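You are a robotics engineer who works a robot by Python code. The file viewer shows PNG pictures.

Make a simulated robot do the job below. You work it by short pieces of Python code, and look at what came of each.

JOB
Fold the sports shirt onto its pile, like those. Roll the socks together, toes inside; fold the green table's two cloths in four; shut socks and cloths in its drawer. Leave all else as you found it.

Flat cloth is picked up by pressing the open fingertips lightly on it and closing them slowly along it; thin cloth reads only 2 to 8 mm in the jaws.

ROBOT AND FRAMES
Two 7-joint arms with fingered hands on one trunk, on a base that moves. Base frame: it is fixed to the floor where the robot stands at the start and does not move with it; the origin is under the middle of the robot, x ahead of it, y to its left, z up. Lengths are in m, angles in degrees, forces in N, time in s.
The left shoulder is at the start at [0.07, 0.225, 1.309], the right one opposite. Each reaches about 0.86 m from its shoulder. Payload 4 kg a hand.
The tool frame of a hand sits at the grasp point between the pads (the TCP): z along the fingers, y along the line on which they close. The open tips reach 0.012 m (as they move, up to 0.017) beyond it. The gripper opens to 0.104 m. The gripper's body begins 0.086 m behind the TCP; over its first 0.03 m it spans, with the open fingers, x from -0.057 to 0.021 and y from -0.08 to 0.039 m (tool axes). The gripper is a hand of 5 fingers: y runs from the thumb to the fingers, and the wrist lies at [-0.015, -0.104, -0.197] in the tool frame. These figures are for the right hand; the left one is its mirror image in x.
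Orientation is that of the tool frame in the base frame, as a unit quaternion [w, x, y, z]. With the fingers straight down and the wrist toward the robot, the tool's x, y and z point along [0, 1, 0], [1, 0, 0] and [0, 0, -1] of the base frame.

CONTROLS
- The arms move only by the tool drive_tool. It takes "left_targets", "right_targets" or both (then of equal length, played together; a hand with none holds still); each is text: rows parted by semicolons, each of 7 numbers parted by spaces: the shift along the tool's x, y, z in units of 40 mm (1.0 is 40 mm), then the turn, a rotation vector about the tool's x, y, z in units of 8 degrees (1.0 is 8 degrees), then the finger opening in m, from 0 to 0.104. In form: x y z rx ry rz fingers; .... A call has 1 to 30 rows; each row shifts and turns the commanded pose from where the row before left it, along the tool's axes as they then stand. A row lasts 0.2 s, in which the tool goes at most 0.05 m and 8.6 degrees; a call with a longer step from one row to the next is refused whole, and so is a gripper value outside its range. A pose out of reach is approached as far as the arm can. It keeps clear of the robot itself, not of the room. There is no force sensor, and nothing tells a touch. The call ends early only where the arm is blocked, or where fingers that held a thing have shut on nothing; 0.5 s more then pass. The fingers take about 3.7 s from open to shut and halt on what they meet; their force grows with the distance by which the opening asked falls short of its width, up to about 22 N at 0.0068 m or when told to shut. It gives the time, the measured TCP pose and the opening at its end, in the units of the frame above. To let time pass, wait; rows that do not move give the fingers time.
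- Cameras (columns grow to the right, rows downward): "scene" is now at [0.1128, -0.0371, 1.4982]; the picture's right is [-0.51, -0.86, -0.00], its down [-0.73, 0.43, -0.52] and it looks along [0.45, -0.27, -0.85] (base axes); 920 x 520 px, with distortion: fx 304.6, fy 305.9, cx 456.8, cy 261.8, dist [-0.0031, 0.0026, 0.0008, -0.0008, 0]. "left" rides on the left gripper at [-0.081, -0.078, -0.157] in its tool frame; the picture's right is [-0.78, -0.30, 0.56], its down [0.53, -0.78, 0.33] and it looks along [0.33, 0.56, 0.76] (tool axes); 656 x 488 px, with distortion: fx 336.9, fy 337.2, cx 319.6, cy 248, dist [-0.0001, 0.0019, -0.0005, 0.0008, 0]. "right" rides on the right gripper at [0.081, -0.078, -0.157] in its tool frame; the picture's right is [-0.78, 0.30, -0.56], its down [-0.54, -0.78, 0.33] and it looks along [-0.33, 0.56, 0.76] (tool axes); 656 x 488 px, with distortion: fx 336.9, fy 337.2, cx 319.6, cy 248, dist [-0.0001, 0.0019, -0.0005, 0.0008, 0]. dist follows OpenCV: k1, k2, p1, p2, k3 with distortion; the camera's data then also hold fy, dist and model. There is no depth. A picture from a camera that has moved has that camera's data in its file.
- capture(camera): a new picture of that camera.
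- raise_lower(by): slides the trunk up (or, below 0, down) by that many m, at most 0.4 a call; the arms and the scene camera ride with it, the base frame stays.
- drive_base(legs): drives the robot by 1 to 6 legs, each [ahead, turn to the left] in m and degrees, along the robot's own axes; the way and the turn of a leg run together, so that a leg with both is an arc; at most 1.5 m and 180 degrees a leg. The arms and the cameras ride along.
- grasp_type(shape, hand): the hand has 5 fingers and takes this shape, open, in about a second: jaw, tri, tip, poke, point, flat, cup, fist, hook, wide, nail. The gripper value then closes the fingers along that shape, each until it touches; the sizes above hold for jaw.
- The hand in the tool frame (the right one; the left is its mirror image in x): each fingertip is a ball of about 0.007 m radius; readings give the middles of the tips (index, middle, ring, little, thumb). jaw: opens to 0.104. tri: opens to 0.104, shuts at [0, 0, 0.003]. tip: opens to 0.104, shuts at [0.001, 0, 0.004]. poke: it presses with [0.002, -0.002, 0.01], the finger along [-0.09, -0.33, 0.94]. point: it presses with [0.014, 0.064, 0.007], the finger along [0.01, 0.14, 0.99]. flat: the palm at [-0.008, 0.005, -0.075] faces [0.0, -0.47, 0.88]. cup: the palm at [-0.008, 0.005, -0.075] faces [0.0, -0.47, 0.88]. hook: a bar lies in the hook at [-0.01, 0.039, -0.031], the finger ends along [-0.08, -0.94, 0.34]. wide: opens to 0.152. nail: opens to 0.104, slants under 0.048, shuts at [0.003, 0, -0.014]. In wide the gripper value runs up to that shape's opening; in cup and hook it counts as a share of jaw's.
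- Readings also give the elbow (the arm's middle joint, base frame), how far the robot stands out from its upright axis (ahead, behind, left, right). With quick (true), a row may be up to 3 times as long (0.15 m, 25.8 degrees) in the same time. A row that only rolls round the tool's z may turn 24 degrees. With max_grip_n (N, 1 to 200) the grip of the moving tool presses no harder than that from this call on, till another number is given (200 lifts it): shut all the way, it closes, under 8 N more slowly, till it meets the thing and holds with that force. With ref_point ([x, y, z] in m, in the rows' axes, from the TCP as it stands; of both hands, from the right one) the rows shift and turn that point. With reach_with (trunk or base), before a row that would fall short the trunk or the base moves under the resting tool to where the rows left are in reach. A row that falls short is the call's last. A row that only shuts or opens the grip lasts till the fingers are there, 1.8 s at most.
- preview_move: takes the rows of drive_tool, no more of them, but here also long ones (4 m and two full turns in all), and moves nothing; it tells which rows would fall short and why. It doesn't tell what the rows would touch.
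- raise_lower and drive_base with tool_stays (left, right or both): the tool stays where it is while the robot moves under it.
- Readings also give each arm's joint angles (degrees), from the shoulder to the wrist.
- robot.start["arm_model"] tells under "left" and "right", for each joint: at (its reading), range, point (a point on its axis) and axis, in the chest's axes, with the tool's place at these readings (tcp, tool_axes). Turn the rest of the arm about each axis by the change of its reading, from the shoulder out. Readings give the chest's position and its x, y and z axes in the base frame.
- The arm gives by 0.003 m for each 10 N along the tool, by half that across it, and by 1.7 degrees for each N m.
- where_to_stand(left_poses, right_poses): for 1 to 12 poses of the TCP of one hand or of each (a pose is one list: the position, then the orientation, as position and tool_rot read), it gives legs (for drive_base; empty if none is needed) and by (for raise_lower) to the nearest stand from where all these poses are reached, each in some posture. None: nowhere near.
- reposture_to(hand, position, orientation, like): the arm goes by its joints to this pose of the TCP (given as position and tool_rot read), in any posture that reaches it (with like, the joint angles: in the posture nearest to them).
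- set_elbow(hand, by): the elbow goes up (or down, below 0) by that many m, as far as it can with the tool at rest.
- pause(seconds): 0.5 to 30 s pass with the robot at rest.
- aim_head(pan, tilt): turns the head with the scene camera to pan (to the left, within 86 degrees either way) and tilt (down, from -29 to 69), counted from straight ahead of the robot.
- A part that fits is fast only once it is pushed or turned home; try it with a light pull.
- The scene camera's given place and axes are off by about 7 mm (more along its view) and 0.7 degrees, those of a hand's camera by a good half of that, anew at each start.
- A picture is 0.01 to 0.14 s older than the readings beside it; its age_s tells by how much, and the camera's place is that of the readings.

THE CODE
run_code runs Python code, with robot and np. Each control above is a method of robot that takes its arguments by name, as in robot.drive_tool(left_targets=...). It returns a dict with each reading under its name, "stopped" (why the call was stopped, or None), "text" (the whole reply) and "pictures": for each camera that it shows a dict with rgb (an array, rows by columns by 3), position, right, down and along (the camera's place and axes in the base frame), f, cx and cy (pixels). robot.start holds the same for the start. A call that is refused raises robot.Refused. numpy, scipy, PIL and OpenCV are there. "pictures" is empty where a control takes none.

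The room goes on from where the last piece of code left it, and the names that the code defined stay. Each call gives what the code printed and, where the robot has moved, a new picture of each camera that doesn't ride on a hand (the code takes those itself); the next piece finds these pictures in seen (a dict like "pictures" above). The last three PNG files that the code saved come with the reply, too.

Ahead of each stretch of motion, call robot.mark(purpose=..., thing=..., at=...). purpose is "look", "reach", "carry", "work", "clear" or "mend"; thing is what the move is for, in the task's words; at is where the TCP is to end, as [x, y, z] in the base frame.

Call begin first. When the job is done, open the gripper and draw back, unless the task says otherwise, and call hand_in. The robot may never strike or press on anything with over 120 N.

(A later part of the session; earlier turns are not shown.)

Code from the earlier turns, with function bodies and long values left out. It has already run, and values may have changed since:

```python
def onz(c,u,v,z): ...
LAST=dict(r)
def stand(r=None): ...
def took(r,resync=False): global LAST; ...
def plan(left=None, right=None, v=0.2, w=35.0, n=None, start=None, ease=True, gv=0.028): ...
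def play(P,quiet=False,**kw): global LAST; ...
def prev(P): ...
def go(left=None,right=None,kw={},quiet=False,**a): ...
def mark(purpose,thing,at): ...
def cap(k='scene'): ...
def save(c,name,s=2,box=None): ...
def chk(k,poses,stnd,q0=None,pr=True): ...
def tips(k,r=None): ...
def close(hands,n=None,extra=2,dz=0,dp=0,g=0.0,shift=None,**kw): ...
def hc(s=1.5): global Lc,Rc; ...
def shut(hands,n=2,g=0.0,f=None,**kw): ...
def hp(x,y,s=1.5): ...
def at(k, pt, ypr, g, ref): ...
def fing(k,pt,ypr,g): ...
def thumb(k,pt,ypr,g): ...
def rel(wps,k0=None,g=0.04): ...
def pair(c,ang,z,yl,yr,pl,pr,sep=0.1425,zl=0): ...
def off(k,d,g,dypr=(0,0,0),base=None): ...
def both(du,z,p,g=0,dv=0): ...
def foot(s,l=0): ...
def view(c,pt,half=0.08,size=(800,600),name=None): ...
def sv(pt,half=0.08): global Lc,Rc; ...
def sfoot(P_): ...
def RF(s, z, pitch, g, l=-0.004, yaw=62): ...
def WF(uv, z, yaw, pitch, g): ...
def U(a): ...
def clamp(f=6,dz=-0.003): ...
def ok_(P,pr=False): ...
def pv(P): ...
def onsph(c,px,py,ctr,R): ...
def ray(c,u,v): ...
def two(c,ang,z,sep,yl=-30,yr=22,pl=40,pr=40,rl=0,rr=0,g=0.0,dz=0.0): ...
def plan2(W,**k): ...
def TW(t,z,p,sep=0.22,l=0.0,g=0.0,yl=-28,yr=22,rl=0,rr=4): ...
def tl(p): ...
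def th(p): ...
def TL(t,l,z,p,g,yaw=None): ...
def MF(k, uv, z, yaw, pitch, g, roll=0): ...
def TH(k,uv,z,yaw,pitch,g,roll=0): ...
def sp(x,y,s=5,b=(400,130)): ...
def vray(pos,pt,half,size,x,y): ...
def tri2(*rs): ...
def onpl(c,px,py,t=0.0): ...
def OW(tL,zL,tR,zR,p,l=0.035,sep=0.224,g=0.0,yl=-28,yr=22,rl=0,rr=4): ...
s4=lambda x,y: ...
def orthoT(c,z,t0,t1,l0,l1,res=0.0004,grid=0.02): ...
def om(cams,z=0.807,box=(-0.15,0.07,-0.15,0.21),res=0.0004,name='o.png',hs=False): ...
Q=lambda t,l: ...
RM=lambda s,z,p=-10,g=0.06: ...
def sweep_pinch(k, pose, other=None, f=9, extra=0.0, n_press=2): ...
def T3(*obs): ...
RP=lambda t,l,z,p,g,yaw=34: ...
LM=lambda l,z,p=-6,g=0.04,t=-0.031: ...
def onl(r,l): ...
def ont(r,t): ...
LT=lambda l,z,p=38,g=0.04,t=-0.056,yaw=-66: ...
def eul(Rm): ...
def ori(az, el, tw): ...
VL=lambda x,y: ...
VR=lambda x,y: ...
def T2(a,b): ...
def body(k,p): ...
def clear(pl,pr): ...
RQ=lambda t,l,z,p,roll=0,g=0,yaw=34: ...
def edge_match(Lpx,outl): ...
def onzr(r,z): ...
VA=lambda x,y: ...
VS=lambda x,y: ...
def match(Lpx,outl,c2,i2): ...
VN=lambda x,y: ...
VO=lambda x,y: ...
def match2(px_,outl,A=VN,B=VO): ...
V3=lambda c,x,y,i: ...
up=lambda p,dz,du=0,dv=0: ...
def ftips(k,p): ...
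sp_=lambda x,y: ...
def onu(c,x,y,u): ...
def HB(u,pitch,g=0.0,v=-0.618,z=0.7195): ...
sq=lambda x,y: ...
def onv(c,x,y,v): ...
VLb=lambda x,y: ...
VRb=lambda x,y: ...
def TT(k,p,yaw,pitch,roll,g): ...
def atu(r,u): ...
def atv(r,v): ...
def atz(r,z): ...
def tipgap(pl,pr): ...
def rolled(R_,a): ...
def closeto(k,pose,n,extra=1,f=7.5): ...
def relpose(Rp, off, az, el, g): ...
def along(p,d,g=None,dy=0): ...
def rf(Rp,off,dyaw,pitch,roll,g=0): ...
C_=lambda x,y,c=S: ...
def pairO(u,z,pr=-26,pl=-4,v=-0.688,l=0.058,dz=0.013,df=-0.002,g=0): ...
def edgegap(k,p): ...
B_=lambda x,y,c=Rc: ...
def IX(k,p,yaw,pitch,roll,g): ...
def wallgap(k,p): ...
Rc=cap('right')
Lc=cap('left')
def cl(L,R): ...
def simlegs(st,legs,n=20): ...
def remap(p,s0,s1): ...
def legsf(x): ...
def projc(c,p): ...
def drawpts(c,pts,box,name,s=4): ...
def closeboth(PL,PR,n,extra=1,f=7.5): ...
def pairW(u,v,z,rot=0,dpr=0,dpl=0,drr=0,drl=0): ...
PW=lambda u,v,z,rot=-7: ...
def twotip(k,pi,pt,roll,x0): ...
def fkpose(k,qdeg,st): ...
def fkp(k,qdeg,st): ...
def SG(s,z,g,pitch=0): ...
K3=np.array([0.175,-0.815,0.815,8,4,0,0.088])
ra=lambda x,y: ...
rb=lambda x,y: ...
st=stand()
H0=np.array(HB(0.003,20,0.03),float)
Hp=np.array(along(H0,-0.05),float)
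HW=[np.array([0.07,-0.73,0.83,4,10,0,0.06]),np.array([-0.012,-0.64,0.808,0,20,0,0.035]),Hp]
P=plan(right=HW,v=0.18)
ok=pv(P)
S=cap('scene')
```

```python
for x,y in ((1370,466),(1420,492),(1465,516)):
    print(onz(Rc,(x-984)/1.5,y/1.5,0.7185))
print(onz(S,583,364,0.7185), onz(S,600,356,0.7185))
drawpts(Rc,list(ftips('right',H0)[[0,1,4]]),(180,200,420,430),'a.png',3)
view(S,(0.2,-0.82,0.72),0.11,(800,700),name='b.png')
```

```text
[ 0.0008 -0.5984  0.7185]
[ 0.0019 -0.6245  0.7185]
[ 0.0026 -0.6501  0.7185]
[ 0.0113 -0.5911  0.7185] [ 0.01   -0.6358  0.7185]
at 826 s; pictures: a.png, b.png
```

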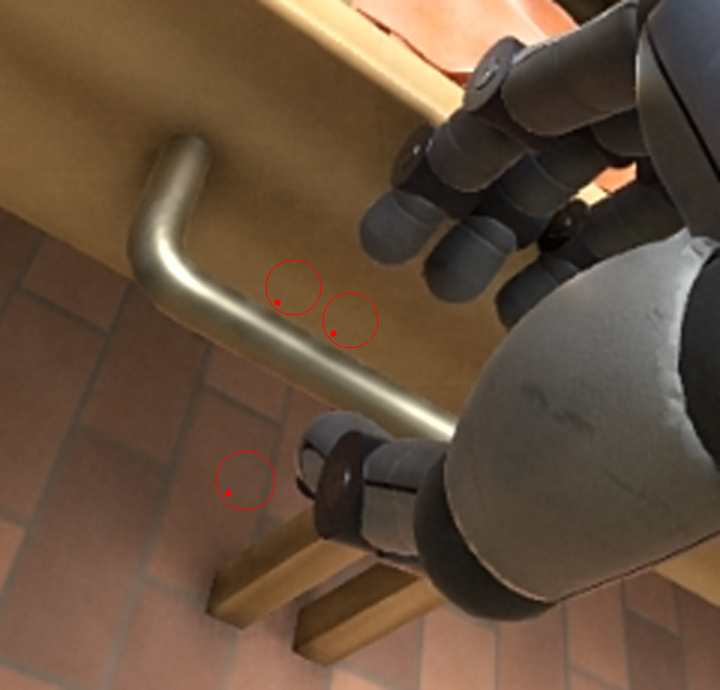

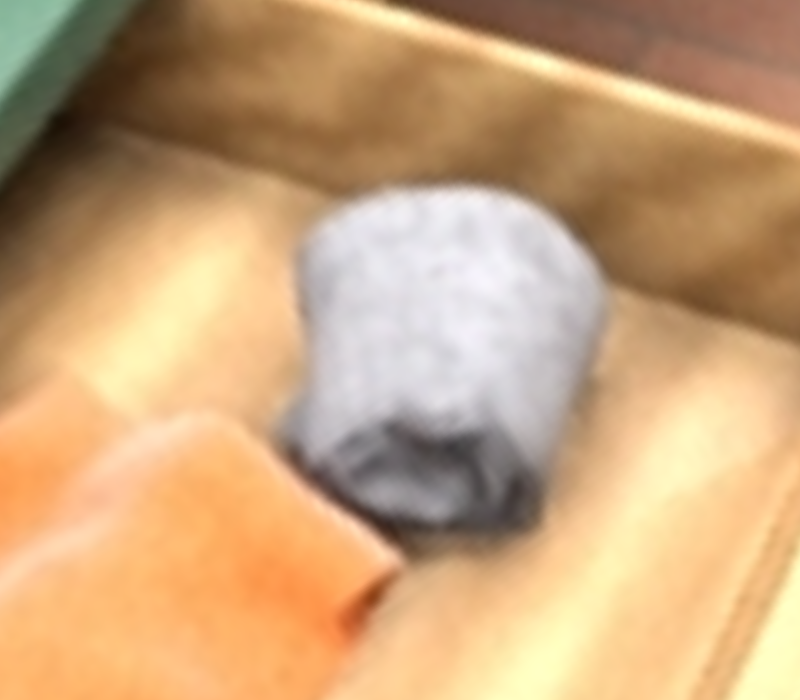

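```python
H0=np.array(HB(0.0035,20,0.03),float)
play(plan(right=[H0],v=0.08))
shut(['right'],n=2,f=12)
mark('work','drawer',HB(0.257,35,0)[:3])
P=plan(right=[HB(0.05,23,0),HB(0.115,27,0)],v=0.07); ok=pv(P); print(ok)
if ok: play(P)
S=cap('scene'); hc(); view(S,(0.27,-0.7,0.72),0.25,(1000,700),name='b.png')
```

```text
t 827.6 stopped None stand [ -0.1723  -0.2102   1.1875 -24.3257] out [0.5, 0.27, 0.57, 0.62]
  left [  0.2905  -0.2606   0.8888 -49.7532  11.7609   0.1323   0.0487] err [ 0.0005 -0.0006 -0.0012] q [51.5, 62.2, -77.2, 135.4, 21.7, -56.7, 59.9] elb [0.225 0.168 1.084]
  right [ 0.0046 -0.6174  0.711  -0.1475 20.3044 -0.0417  0.0308] err [-0.0001  0.0006  0.0006] q [43.5, 77.6, -117.6, 114.6, -72.1, -40.3, 134.8] elb [-0.283 -0.757  1.117]
t 829.8 stopped None stand [ -0.1715  -0.2106   1.1874 -24.3135] out [0.51, 0.27, 0.57, 0.62]
  left [  0.291   -0.261    0.8884 -49.7532  11.7609   0.1323   0.0487] err [ 0.001  -0.001  -0.0016] q [51.6, 62.2, -77.2, 135.4, 21.7, -56.7, 59.9] elb [0.225 0.168 1.084]
  right [ 0.006  -0.6173  0.7095 -0.0829 19.9722 -0.0088  0.0067] err [ 0.0013  0.0007 -0.0009] q [43.7, 77.4, -117.6, 114.5, -71.5, -39.9, 134.4] elb [-0.282 -0.757  1.116]
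right tips [[0.0063, 0.0113, 0.0035], [-0.0112, 0.0095, 0.0037], [-0.0283, 0.0154, 0.0], [-0.0423, 0.0186, -0.0115], [0.0004, -0.002, 0.0011]]
True
t 832.3 stopped None stand [ -0.1719  -0.2107   1.1868 -24.3135] out [0.51, 0.27, 0.57, 0.59]
  left [  0.2907  -0.2609   0.8886 -49.7532  11.7609   0.1323   0.0487] err [ 0.0007 -0.0009 -0.0014] q [51.6, 62.2, -77.1, 135.5, 21.9, -56.8, 59.9] elb [0.225 0.168 1.084]
  right [ 0.1174 -0.6164  0.7086 -0.0316 26.6924  0.2348  0.0046] err [ 0.0001  0.0016 -0.002 ] q [48.1, 65.1, -112.6, 105.6, -65.6, -39.0, 134.6] elb [-0.22  -0.756  1.077]
at 832 s; pictures: scene, h.png, b.png
```

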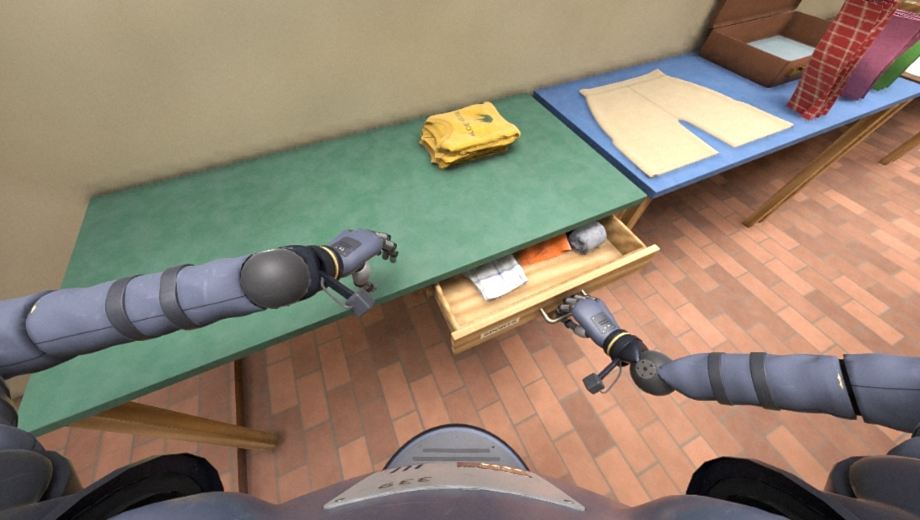

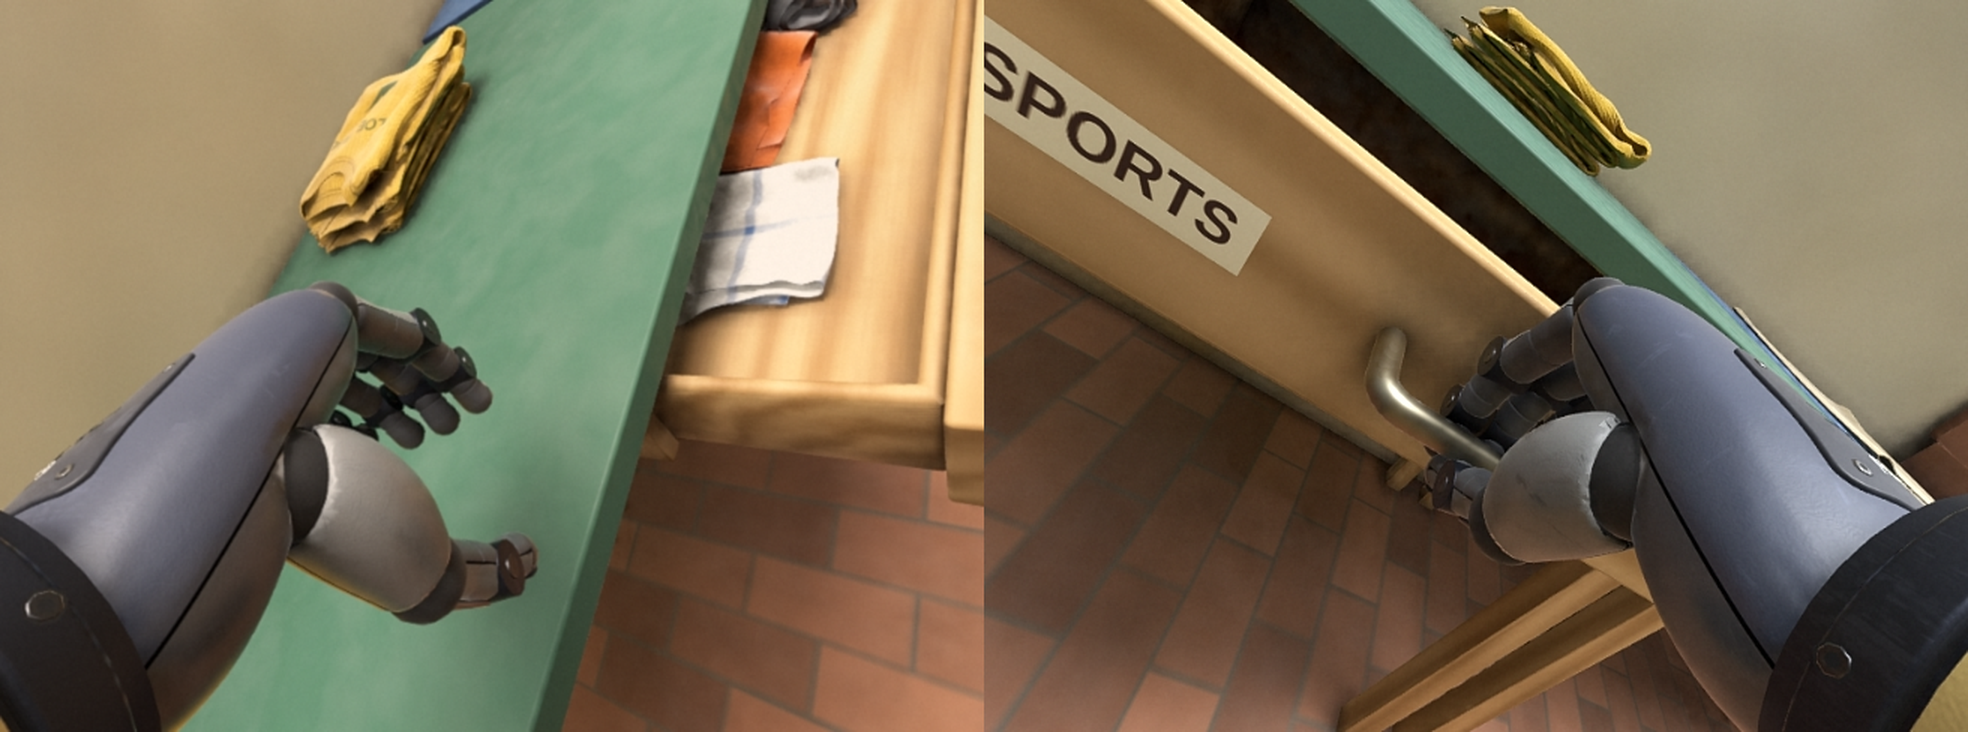

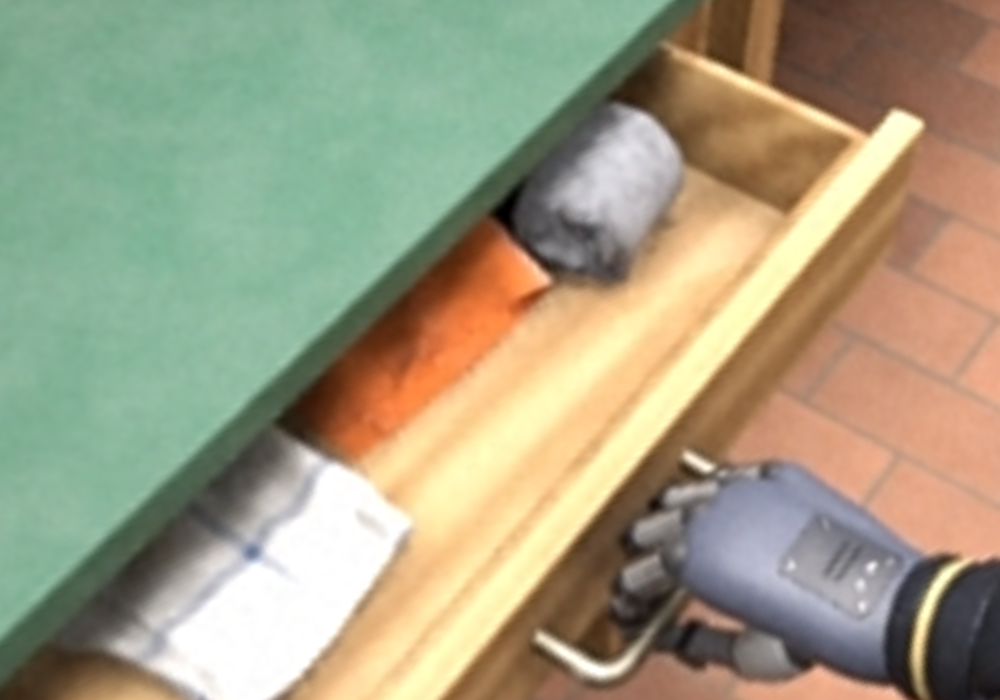

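```python
P=plan(right=[HB(0.18,32,0),HB(0.247,35,0)],v=0.07); ok=pv(P); print(ok)
if ok:
    play(P)
    play(plan(right=[HB(0.258,35,0)],v=0.02))
print(LAST['right_fingertips'])
S=cap('scene'); hc(); view(S,(0.29,-0.64,0.74),0.33,(1000,700),name='b.png')
```

```text
True
t 835.2 stopped None stand [ -0.1711  -0.2103   1.187  -24.2965] out [0.59, 0.27, 0.57, 0.54]
  left [  0.2913  -0.2606   0.8883 -49.8399  11.8137  -0.0144   0.0487] err [ 0.0013 -0.0006 -0.0017] q [51.6, 62.2, -77.1, 135.4, 21.8, -56.7, 59.9] elb [0.225 0.168 1.084]
  right [ 0.2525 -0.6163  0.7088  0.0675 34.8326  0.282   0.0027] err [ 0.0019  0.0017 -0.0022] q [51.1, 48.7, -107.4, 87.2, -66.9, -37.5, 142.1] elb [-0.137 -0.731  1.036]
t 836.5 stopped None stand [ -0.1715  -0.2104   1.187  -24.3257] out [0.6, 0.27, 0.57, 0.53]
  left [  0.291   -0.2609   0.8884 -49.7532  11.7609   0.1323   0.0487] err [ 0.001  -0.0009 -0.0016] q [51.6, 62.2, -77.1, 135.4, 21.8, -56.7, 59.9] elb [0.225 0.168 1.084]
  right [ 0.2619 -0.6161  0.7086  0.0675 34.8326  0.282   0.0029] err [ 0.0003  0.0019 -0.0024] q [51.3, 47.4, -106.8, 85.8, -66.4, -36.6, 142.1] elb [-0.131 -0.729  1.034]
[[0.0065, 0.0094, 0.0028], [-0.0114, 0.0073, 0.0024], [-0.027, 0.0116, 0.0001], [-0.0423, 0.0186, -0.0115], [0.0005, -0.0023, 0.0009]]
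at 837 s; pictures: scene, h.png, b.png
```

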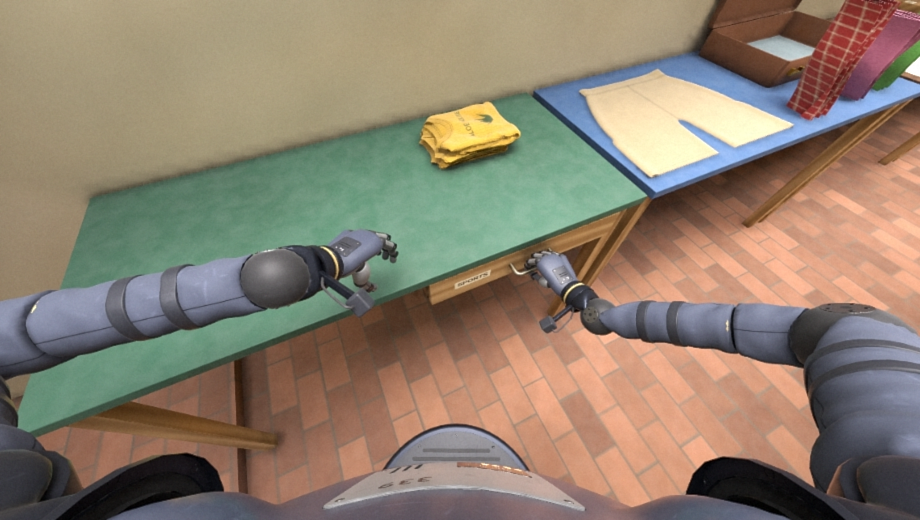

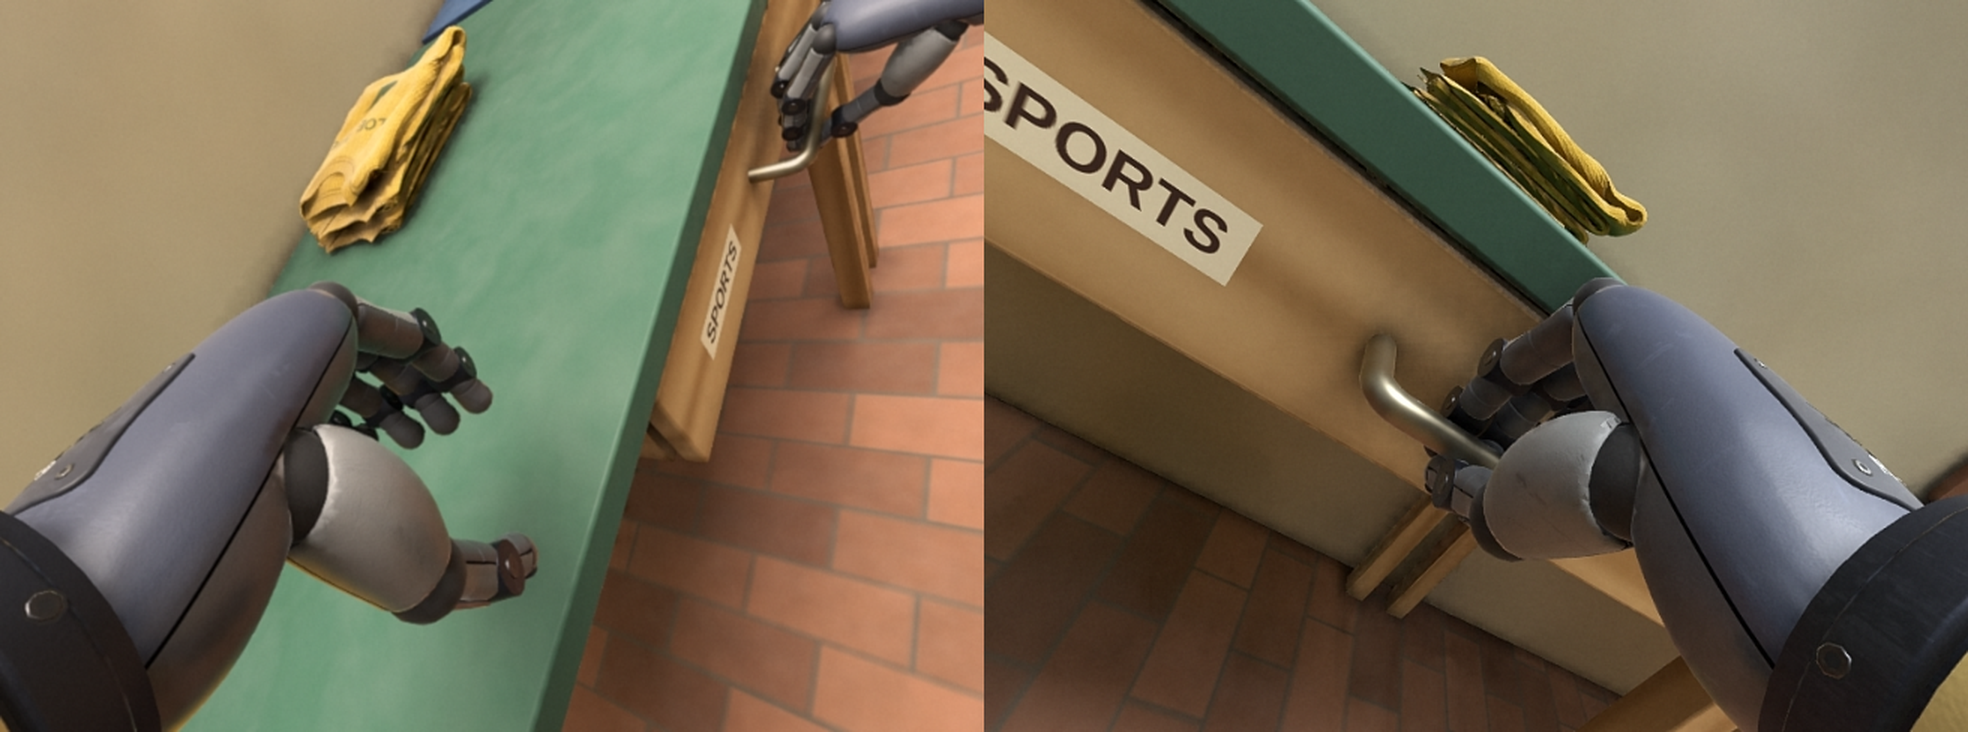

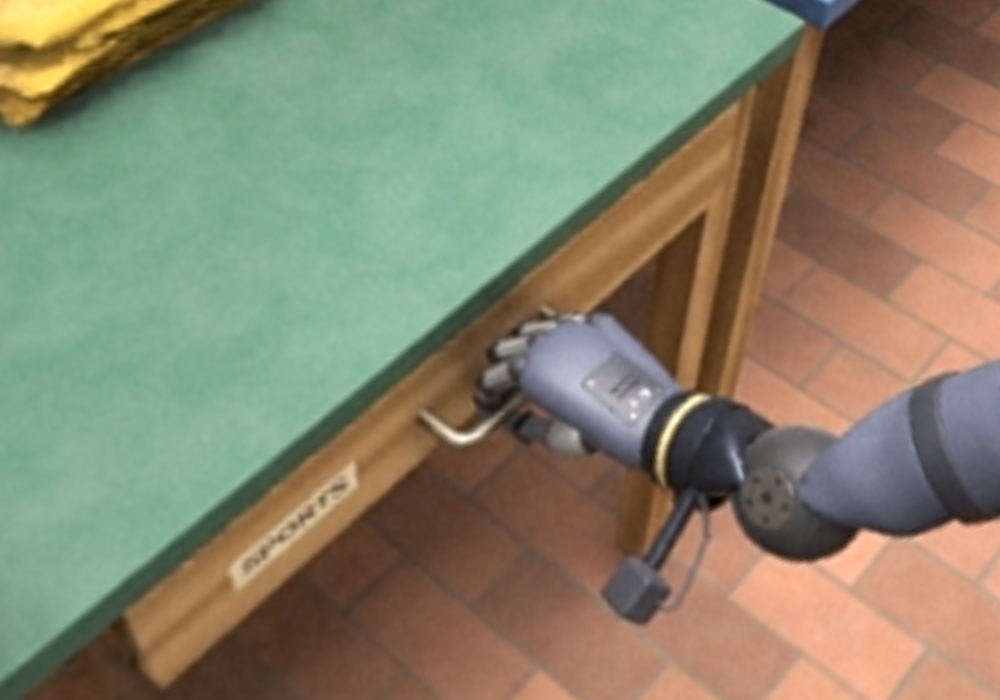

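```python
play(plan(right=[HB(0.262,35,0)],v=0.015))
print(LAST['right_fingertips'])
hc()
for x,y in ((1420,417),(1460,443)): print(onz(Rc,(x-984)/1.5,y/1.5,0.7185))
```

```text
t 837.4 stopped None stand [ -0.1723  -0.2106   1.1868 -24.3257] out [0.6, 0.27, 0.57, 0.53]
  left [  0.2904  -0.261    0.8888 -49.7532  11.7609   0.1323   0.0487] err [ 0.0004 -0.001  -0.0012] q [51.6, 62.2, -77.1, 135.5, 21.9, -56.8, 59.9] elb [0.226 0.167 1.084]
  right [ 0.2644 -0.6174  0.7082 -0.1995 34.7308  0.2928  0.0014] err [-0.0011  0.0006 -0.0028] q [52.5, 46.8, -108.3, 85.2, -65.8, -37.1, 142.6] elb [-0.125 -0.728  1.036]
[[0.0061, 0.0068, 0.0036], [-0.0114, 0.0053, 0.0023], [-0.0275, 0.0099, -0.0007], [-0.0423, 0.0186, -0.0115], [0.0008, -0.0029, 0.0022]]
[ 0.2603 -0.5915  0.7185]
[ 0.2596 -0.6091  0.7185]
at 837 s; pictures: scene, h.png
```

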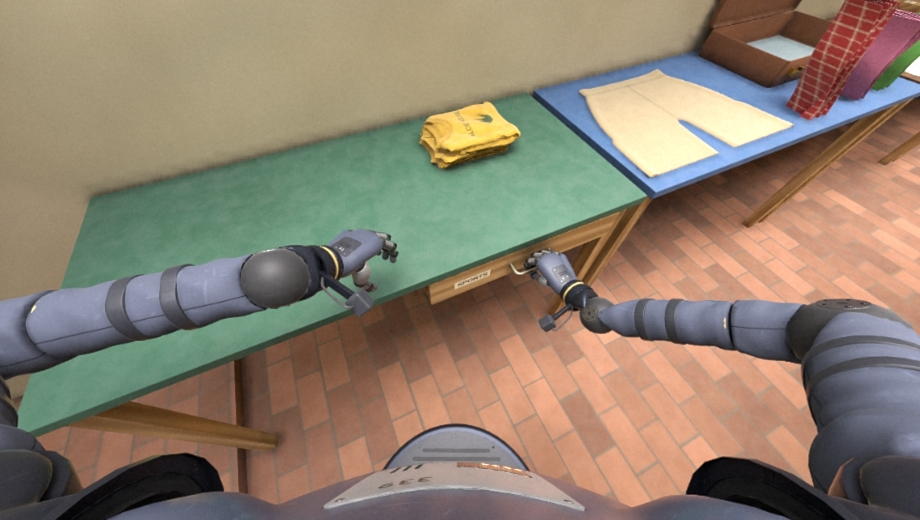

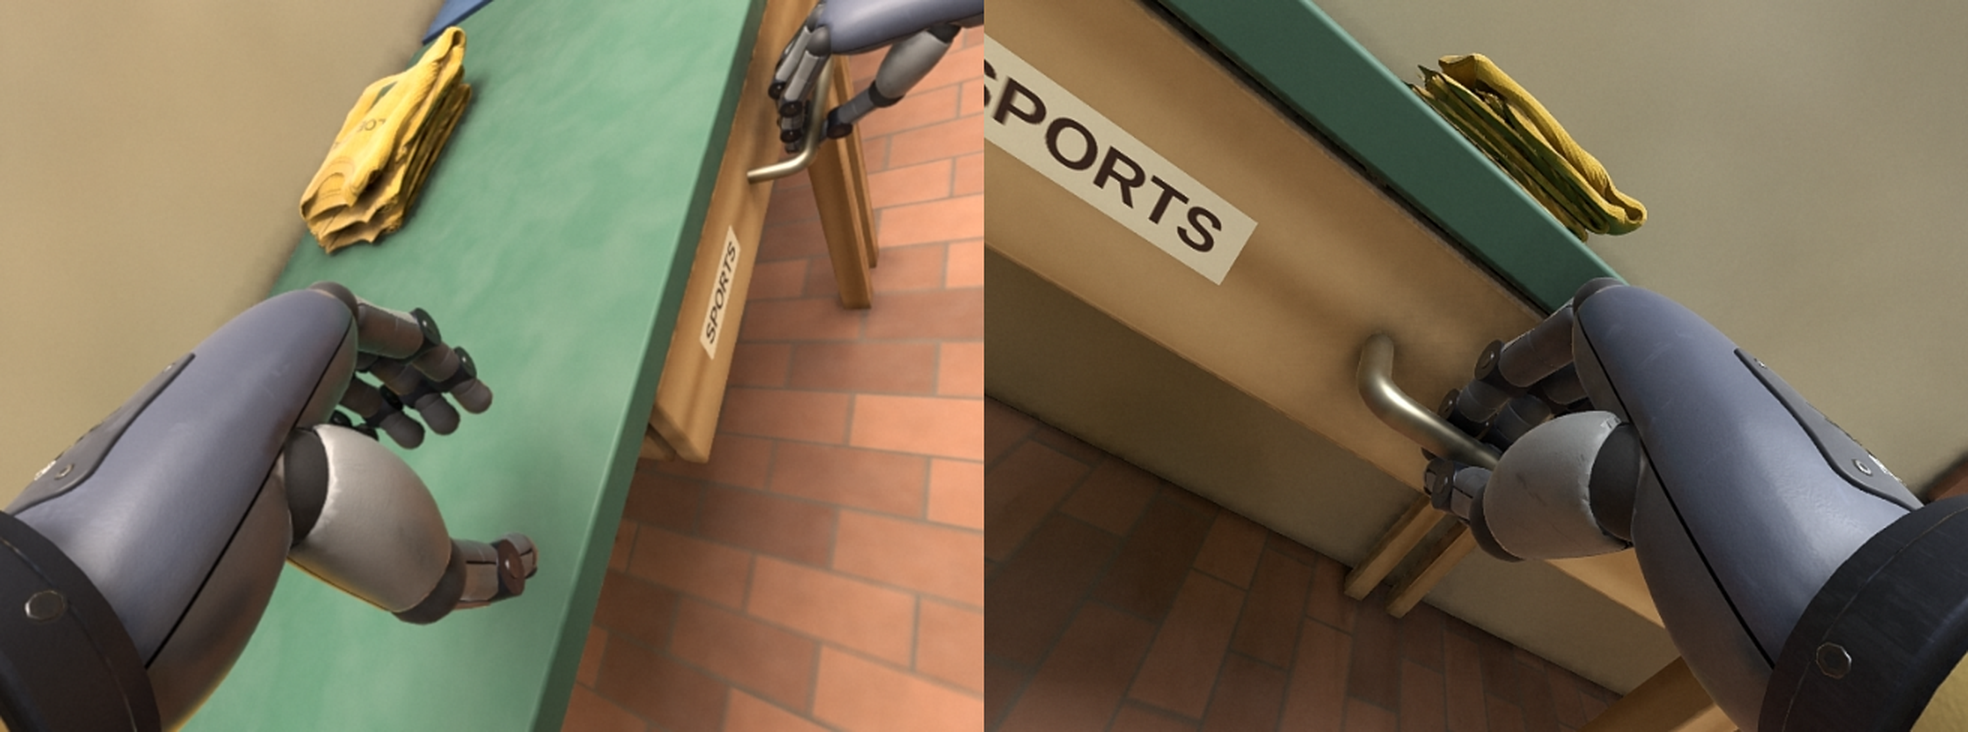

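```python
mark('clear','drawer',(0.06,-0.56,0.79))
Ho=np.array(HB(0.259,35,0.03),float)
Hb=np.array(along(Ho,-0.045),float); Hc=np.array([0.19,-0.618,0.79,0,28,0,0.06])
P=plan(right=[Ho,Hb,Hc],v=0.1); ok=pv(P); print(ok)
if ok:
    play(P,max_grip_n=200)
    r=robot.drive_base(legs=[[-0.13,0]]); took(r,True)
S=cap('scene'); hc(); save(S,'s.png',1.6)
view(Rc,(0.29,-0.6,0.74),0.2,(1000,600),name='a.png')
```

```text
True
t 841.7 stopped None stand [ -0.1719  -0.2103   1.1878 -24.3135] out [0.55, 0.27, 0.57, 0.59]
  left [  0.2907  -0.2607   0.8886 -49.7532  11.7609   0.1323   0.0487] err [ 0.0007 -0.0007 -0.0014] q [51.5, 62.1, -77.2, 135.4, 21.7, -56.7, 60.0] elb [0.225 0.168 1.085]
  right [ 0.1903 -0.6169  0.7905 -0.1148 28.022   0.0752  0.0587] err [0.0003 0.0011 0.0005] q [62.4, 65.0, -112.2, 112.4, -43.8, -33.8, 118.9] elb [-0.198 -0.765  1.109]
t 843.5 stopped None stand [ -0.2903  -0.155    1.1878 -24.256 ] out [0.55, 0.27, 0.57, 0.59]
  left [  0.1723  -0.2048   0.8883 -49.737   11.8082  -0.025    0.0487] err [0. 0. 0.] q [51.5, 62.1, -77.2, 135.4, 21.7, -56.7, 60.0] elb [0.106 0.223 1.085]
  right [ 0.0725 -0.5615  0.7897 -0.0386 27.9999  0.0562  0.0587] err [0. 0. 0.] q [62.3, 65.0, -112.1, 112.2, -44.0, -33.7, 119.1] elb [-0.316 -0.709  1.109]
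at 844 s; pictures: scene, h.png, s.png, a.png
```

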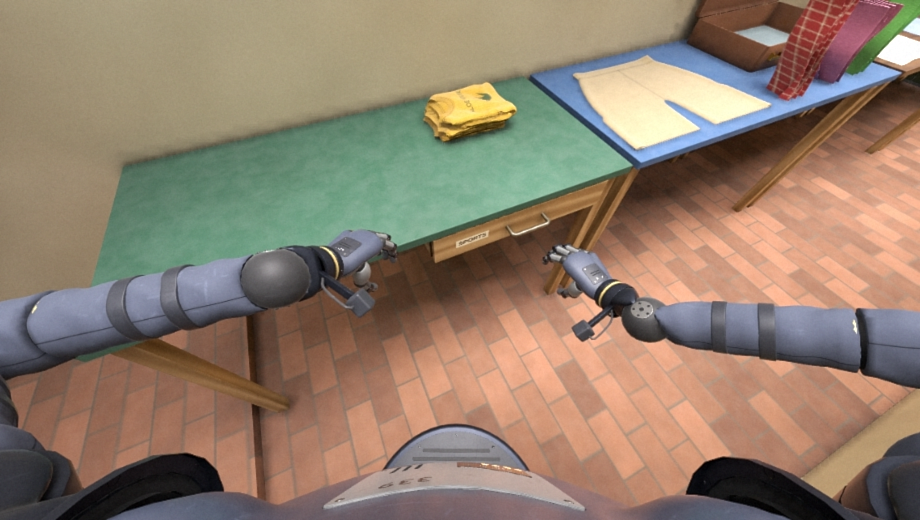

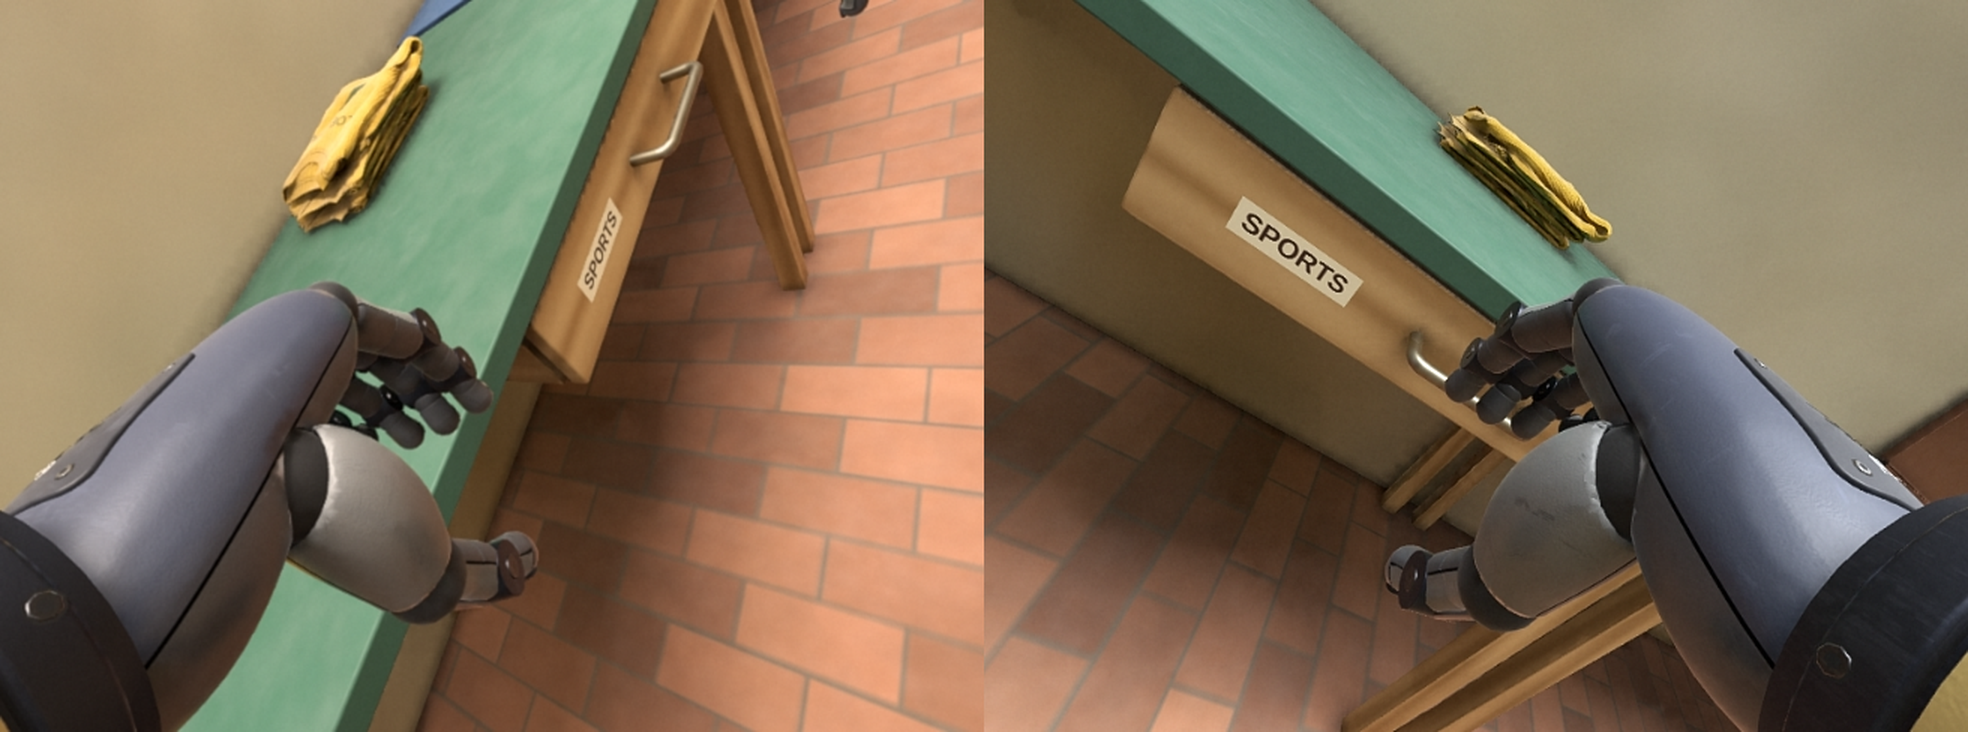

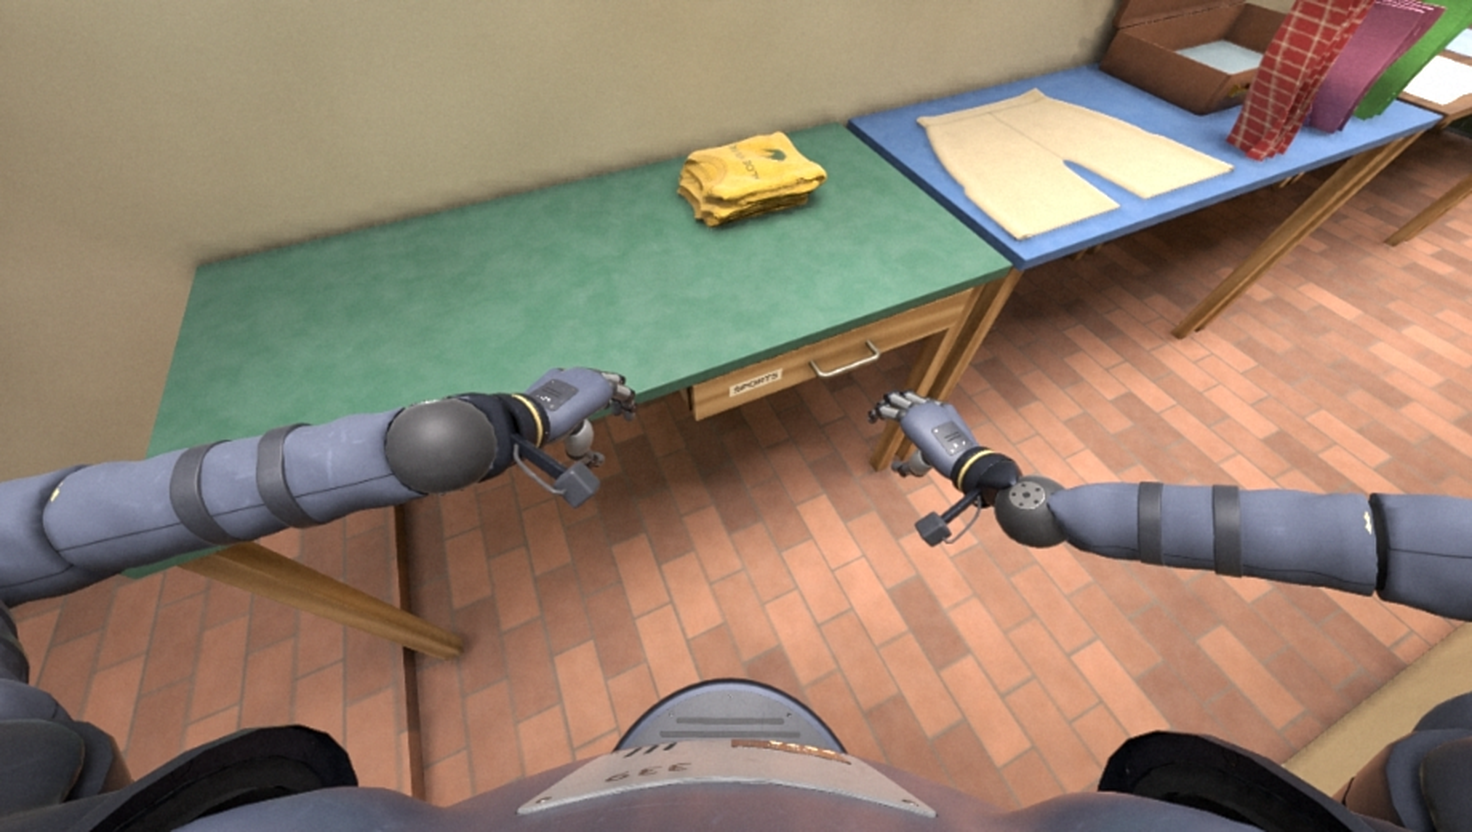

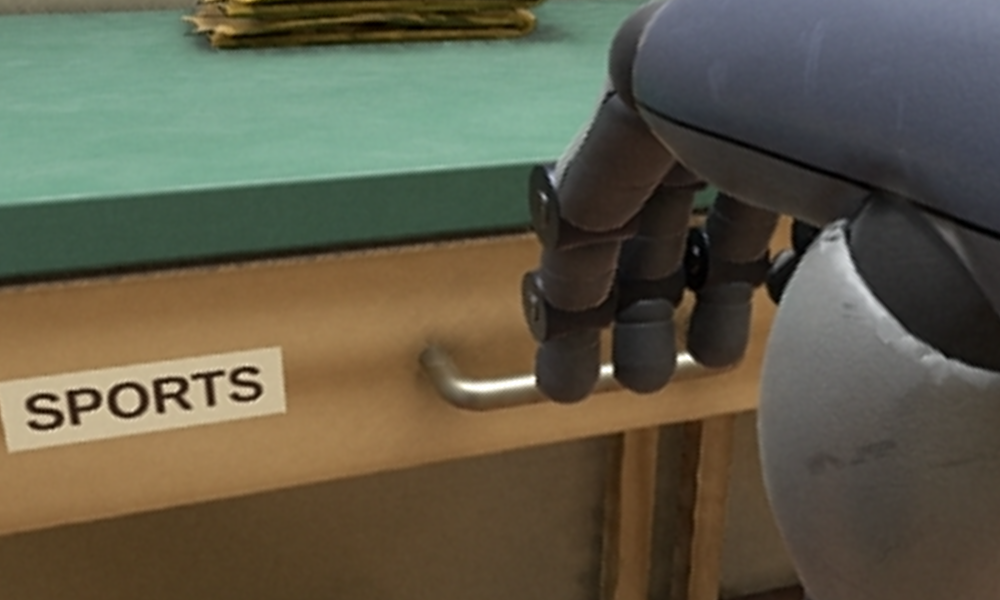

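```python
view(S,(0.71,-0.63,0.84),0.19,(900,700),name='a.png')
view(Lc,(0.71,-0.63,0.84),0.19,(900,600),name='b.png')
print(onz(Lc,660/1.5,157/1.5,0.7185), onz(Lc,680/1.5,115/1.5,0.7185))
```

```text
[ 0.2664 -0.5669  0.7185] [ 0.2602 -0.6196  0.7185]
at 844 s; pictures: a.png, b.png
```

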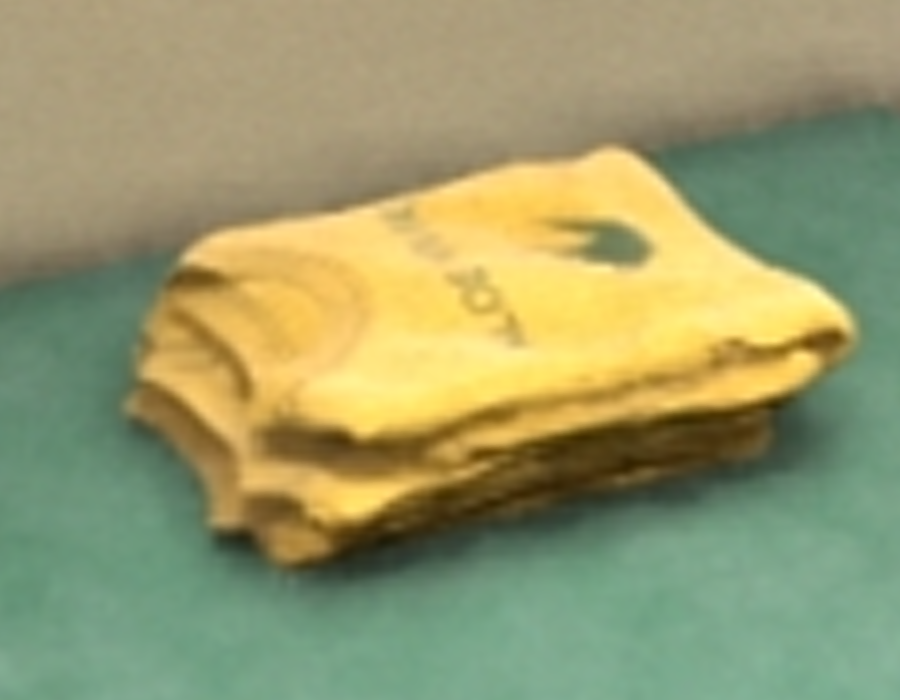

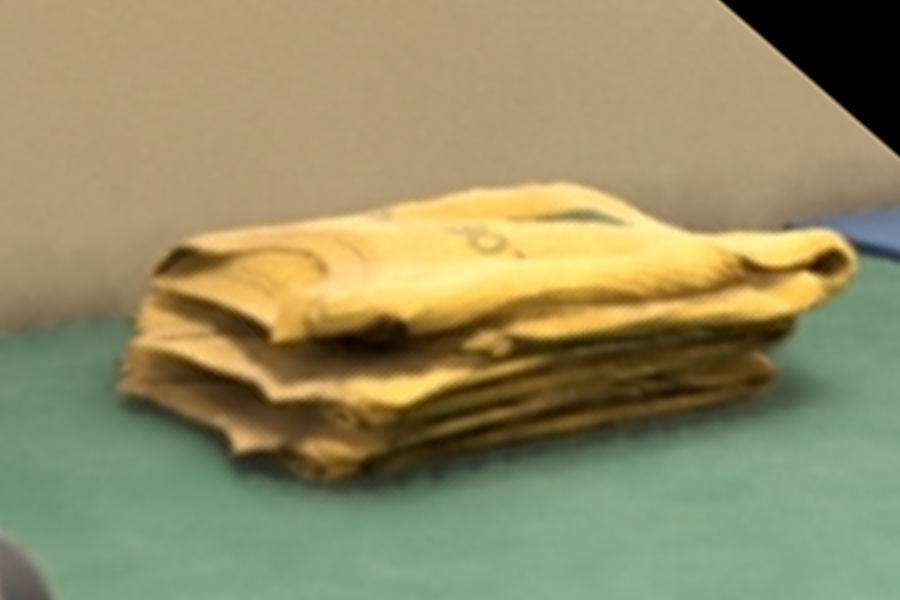

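Request:
hand_in()

```text
Handed in.
```

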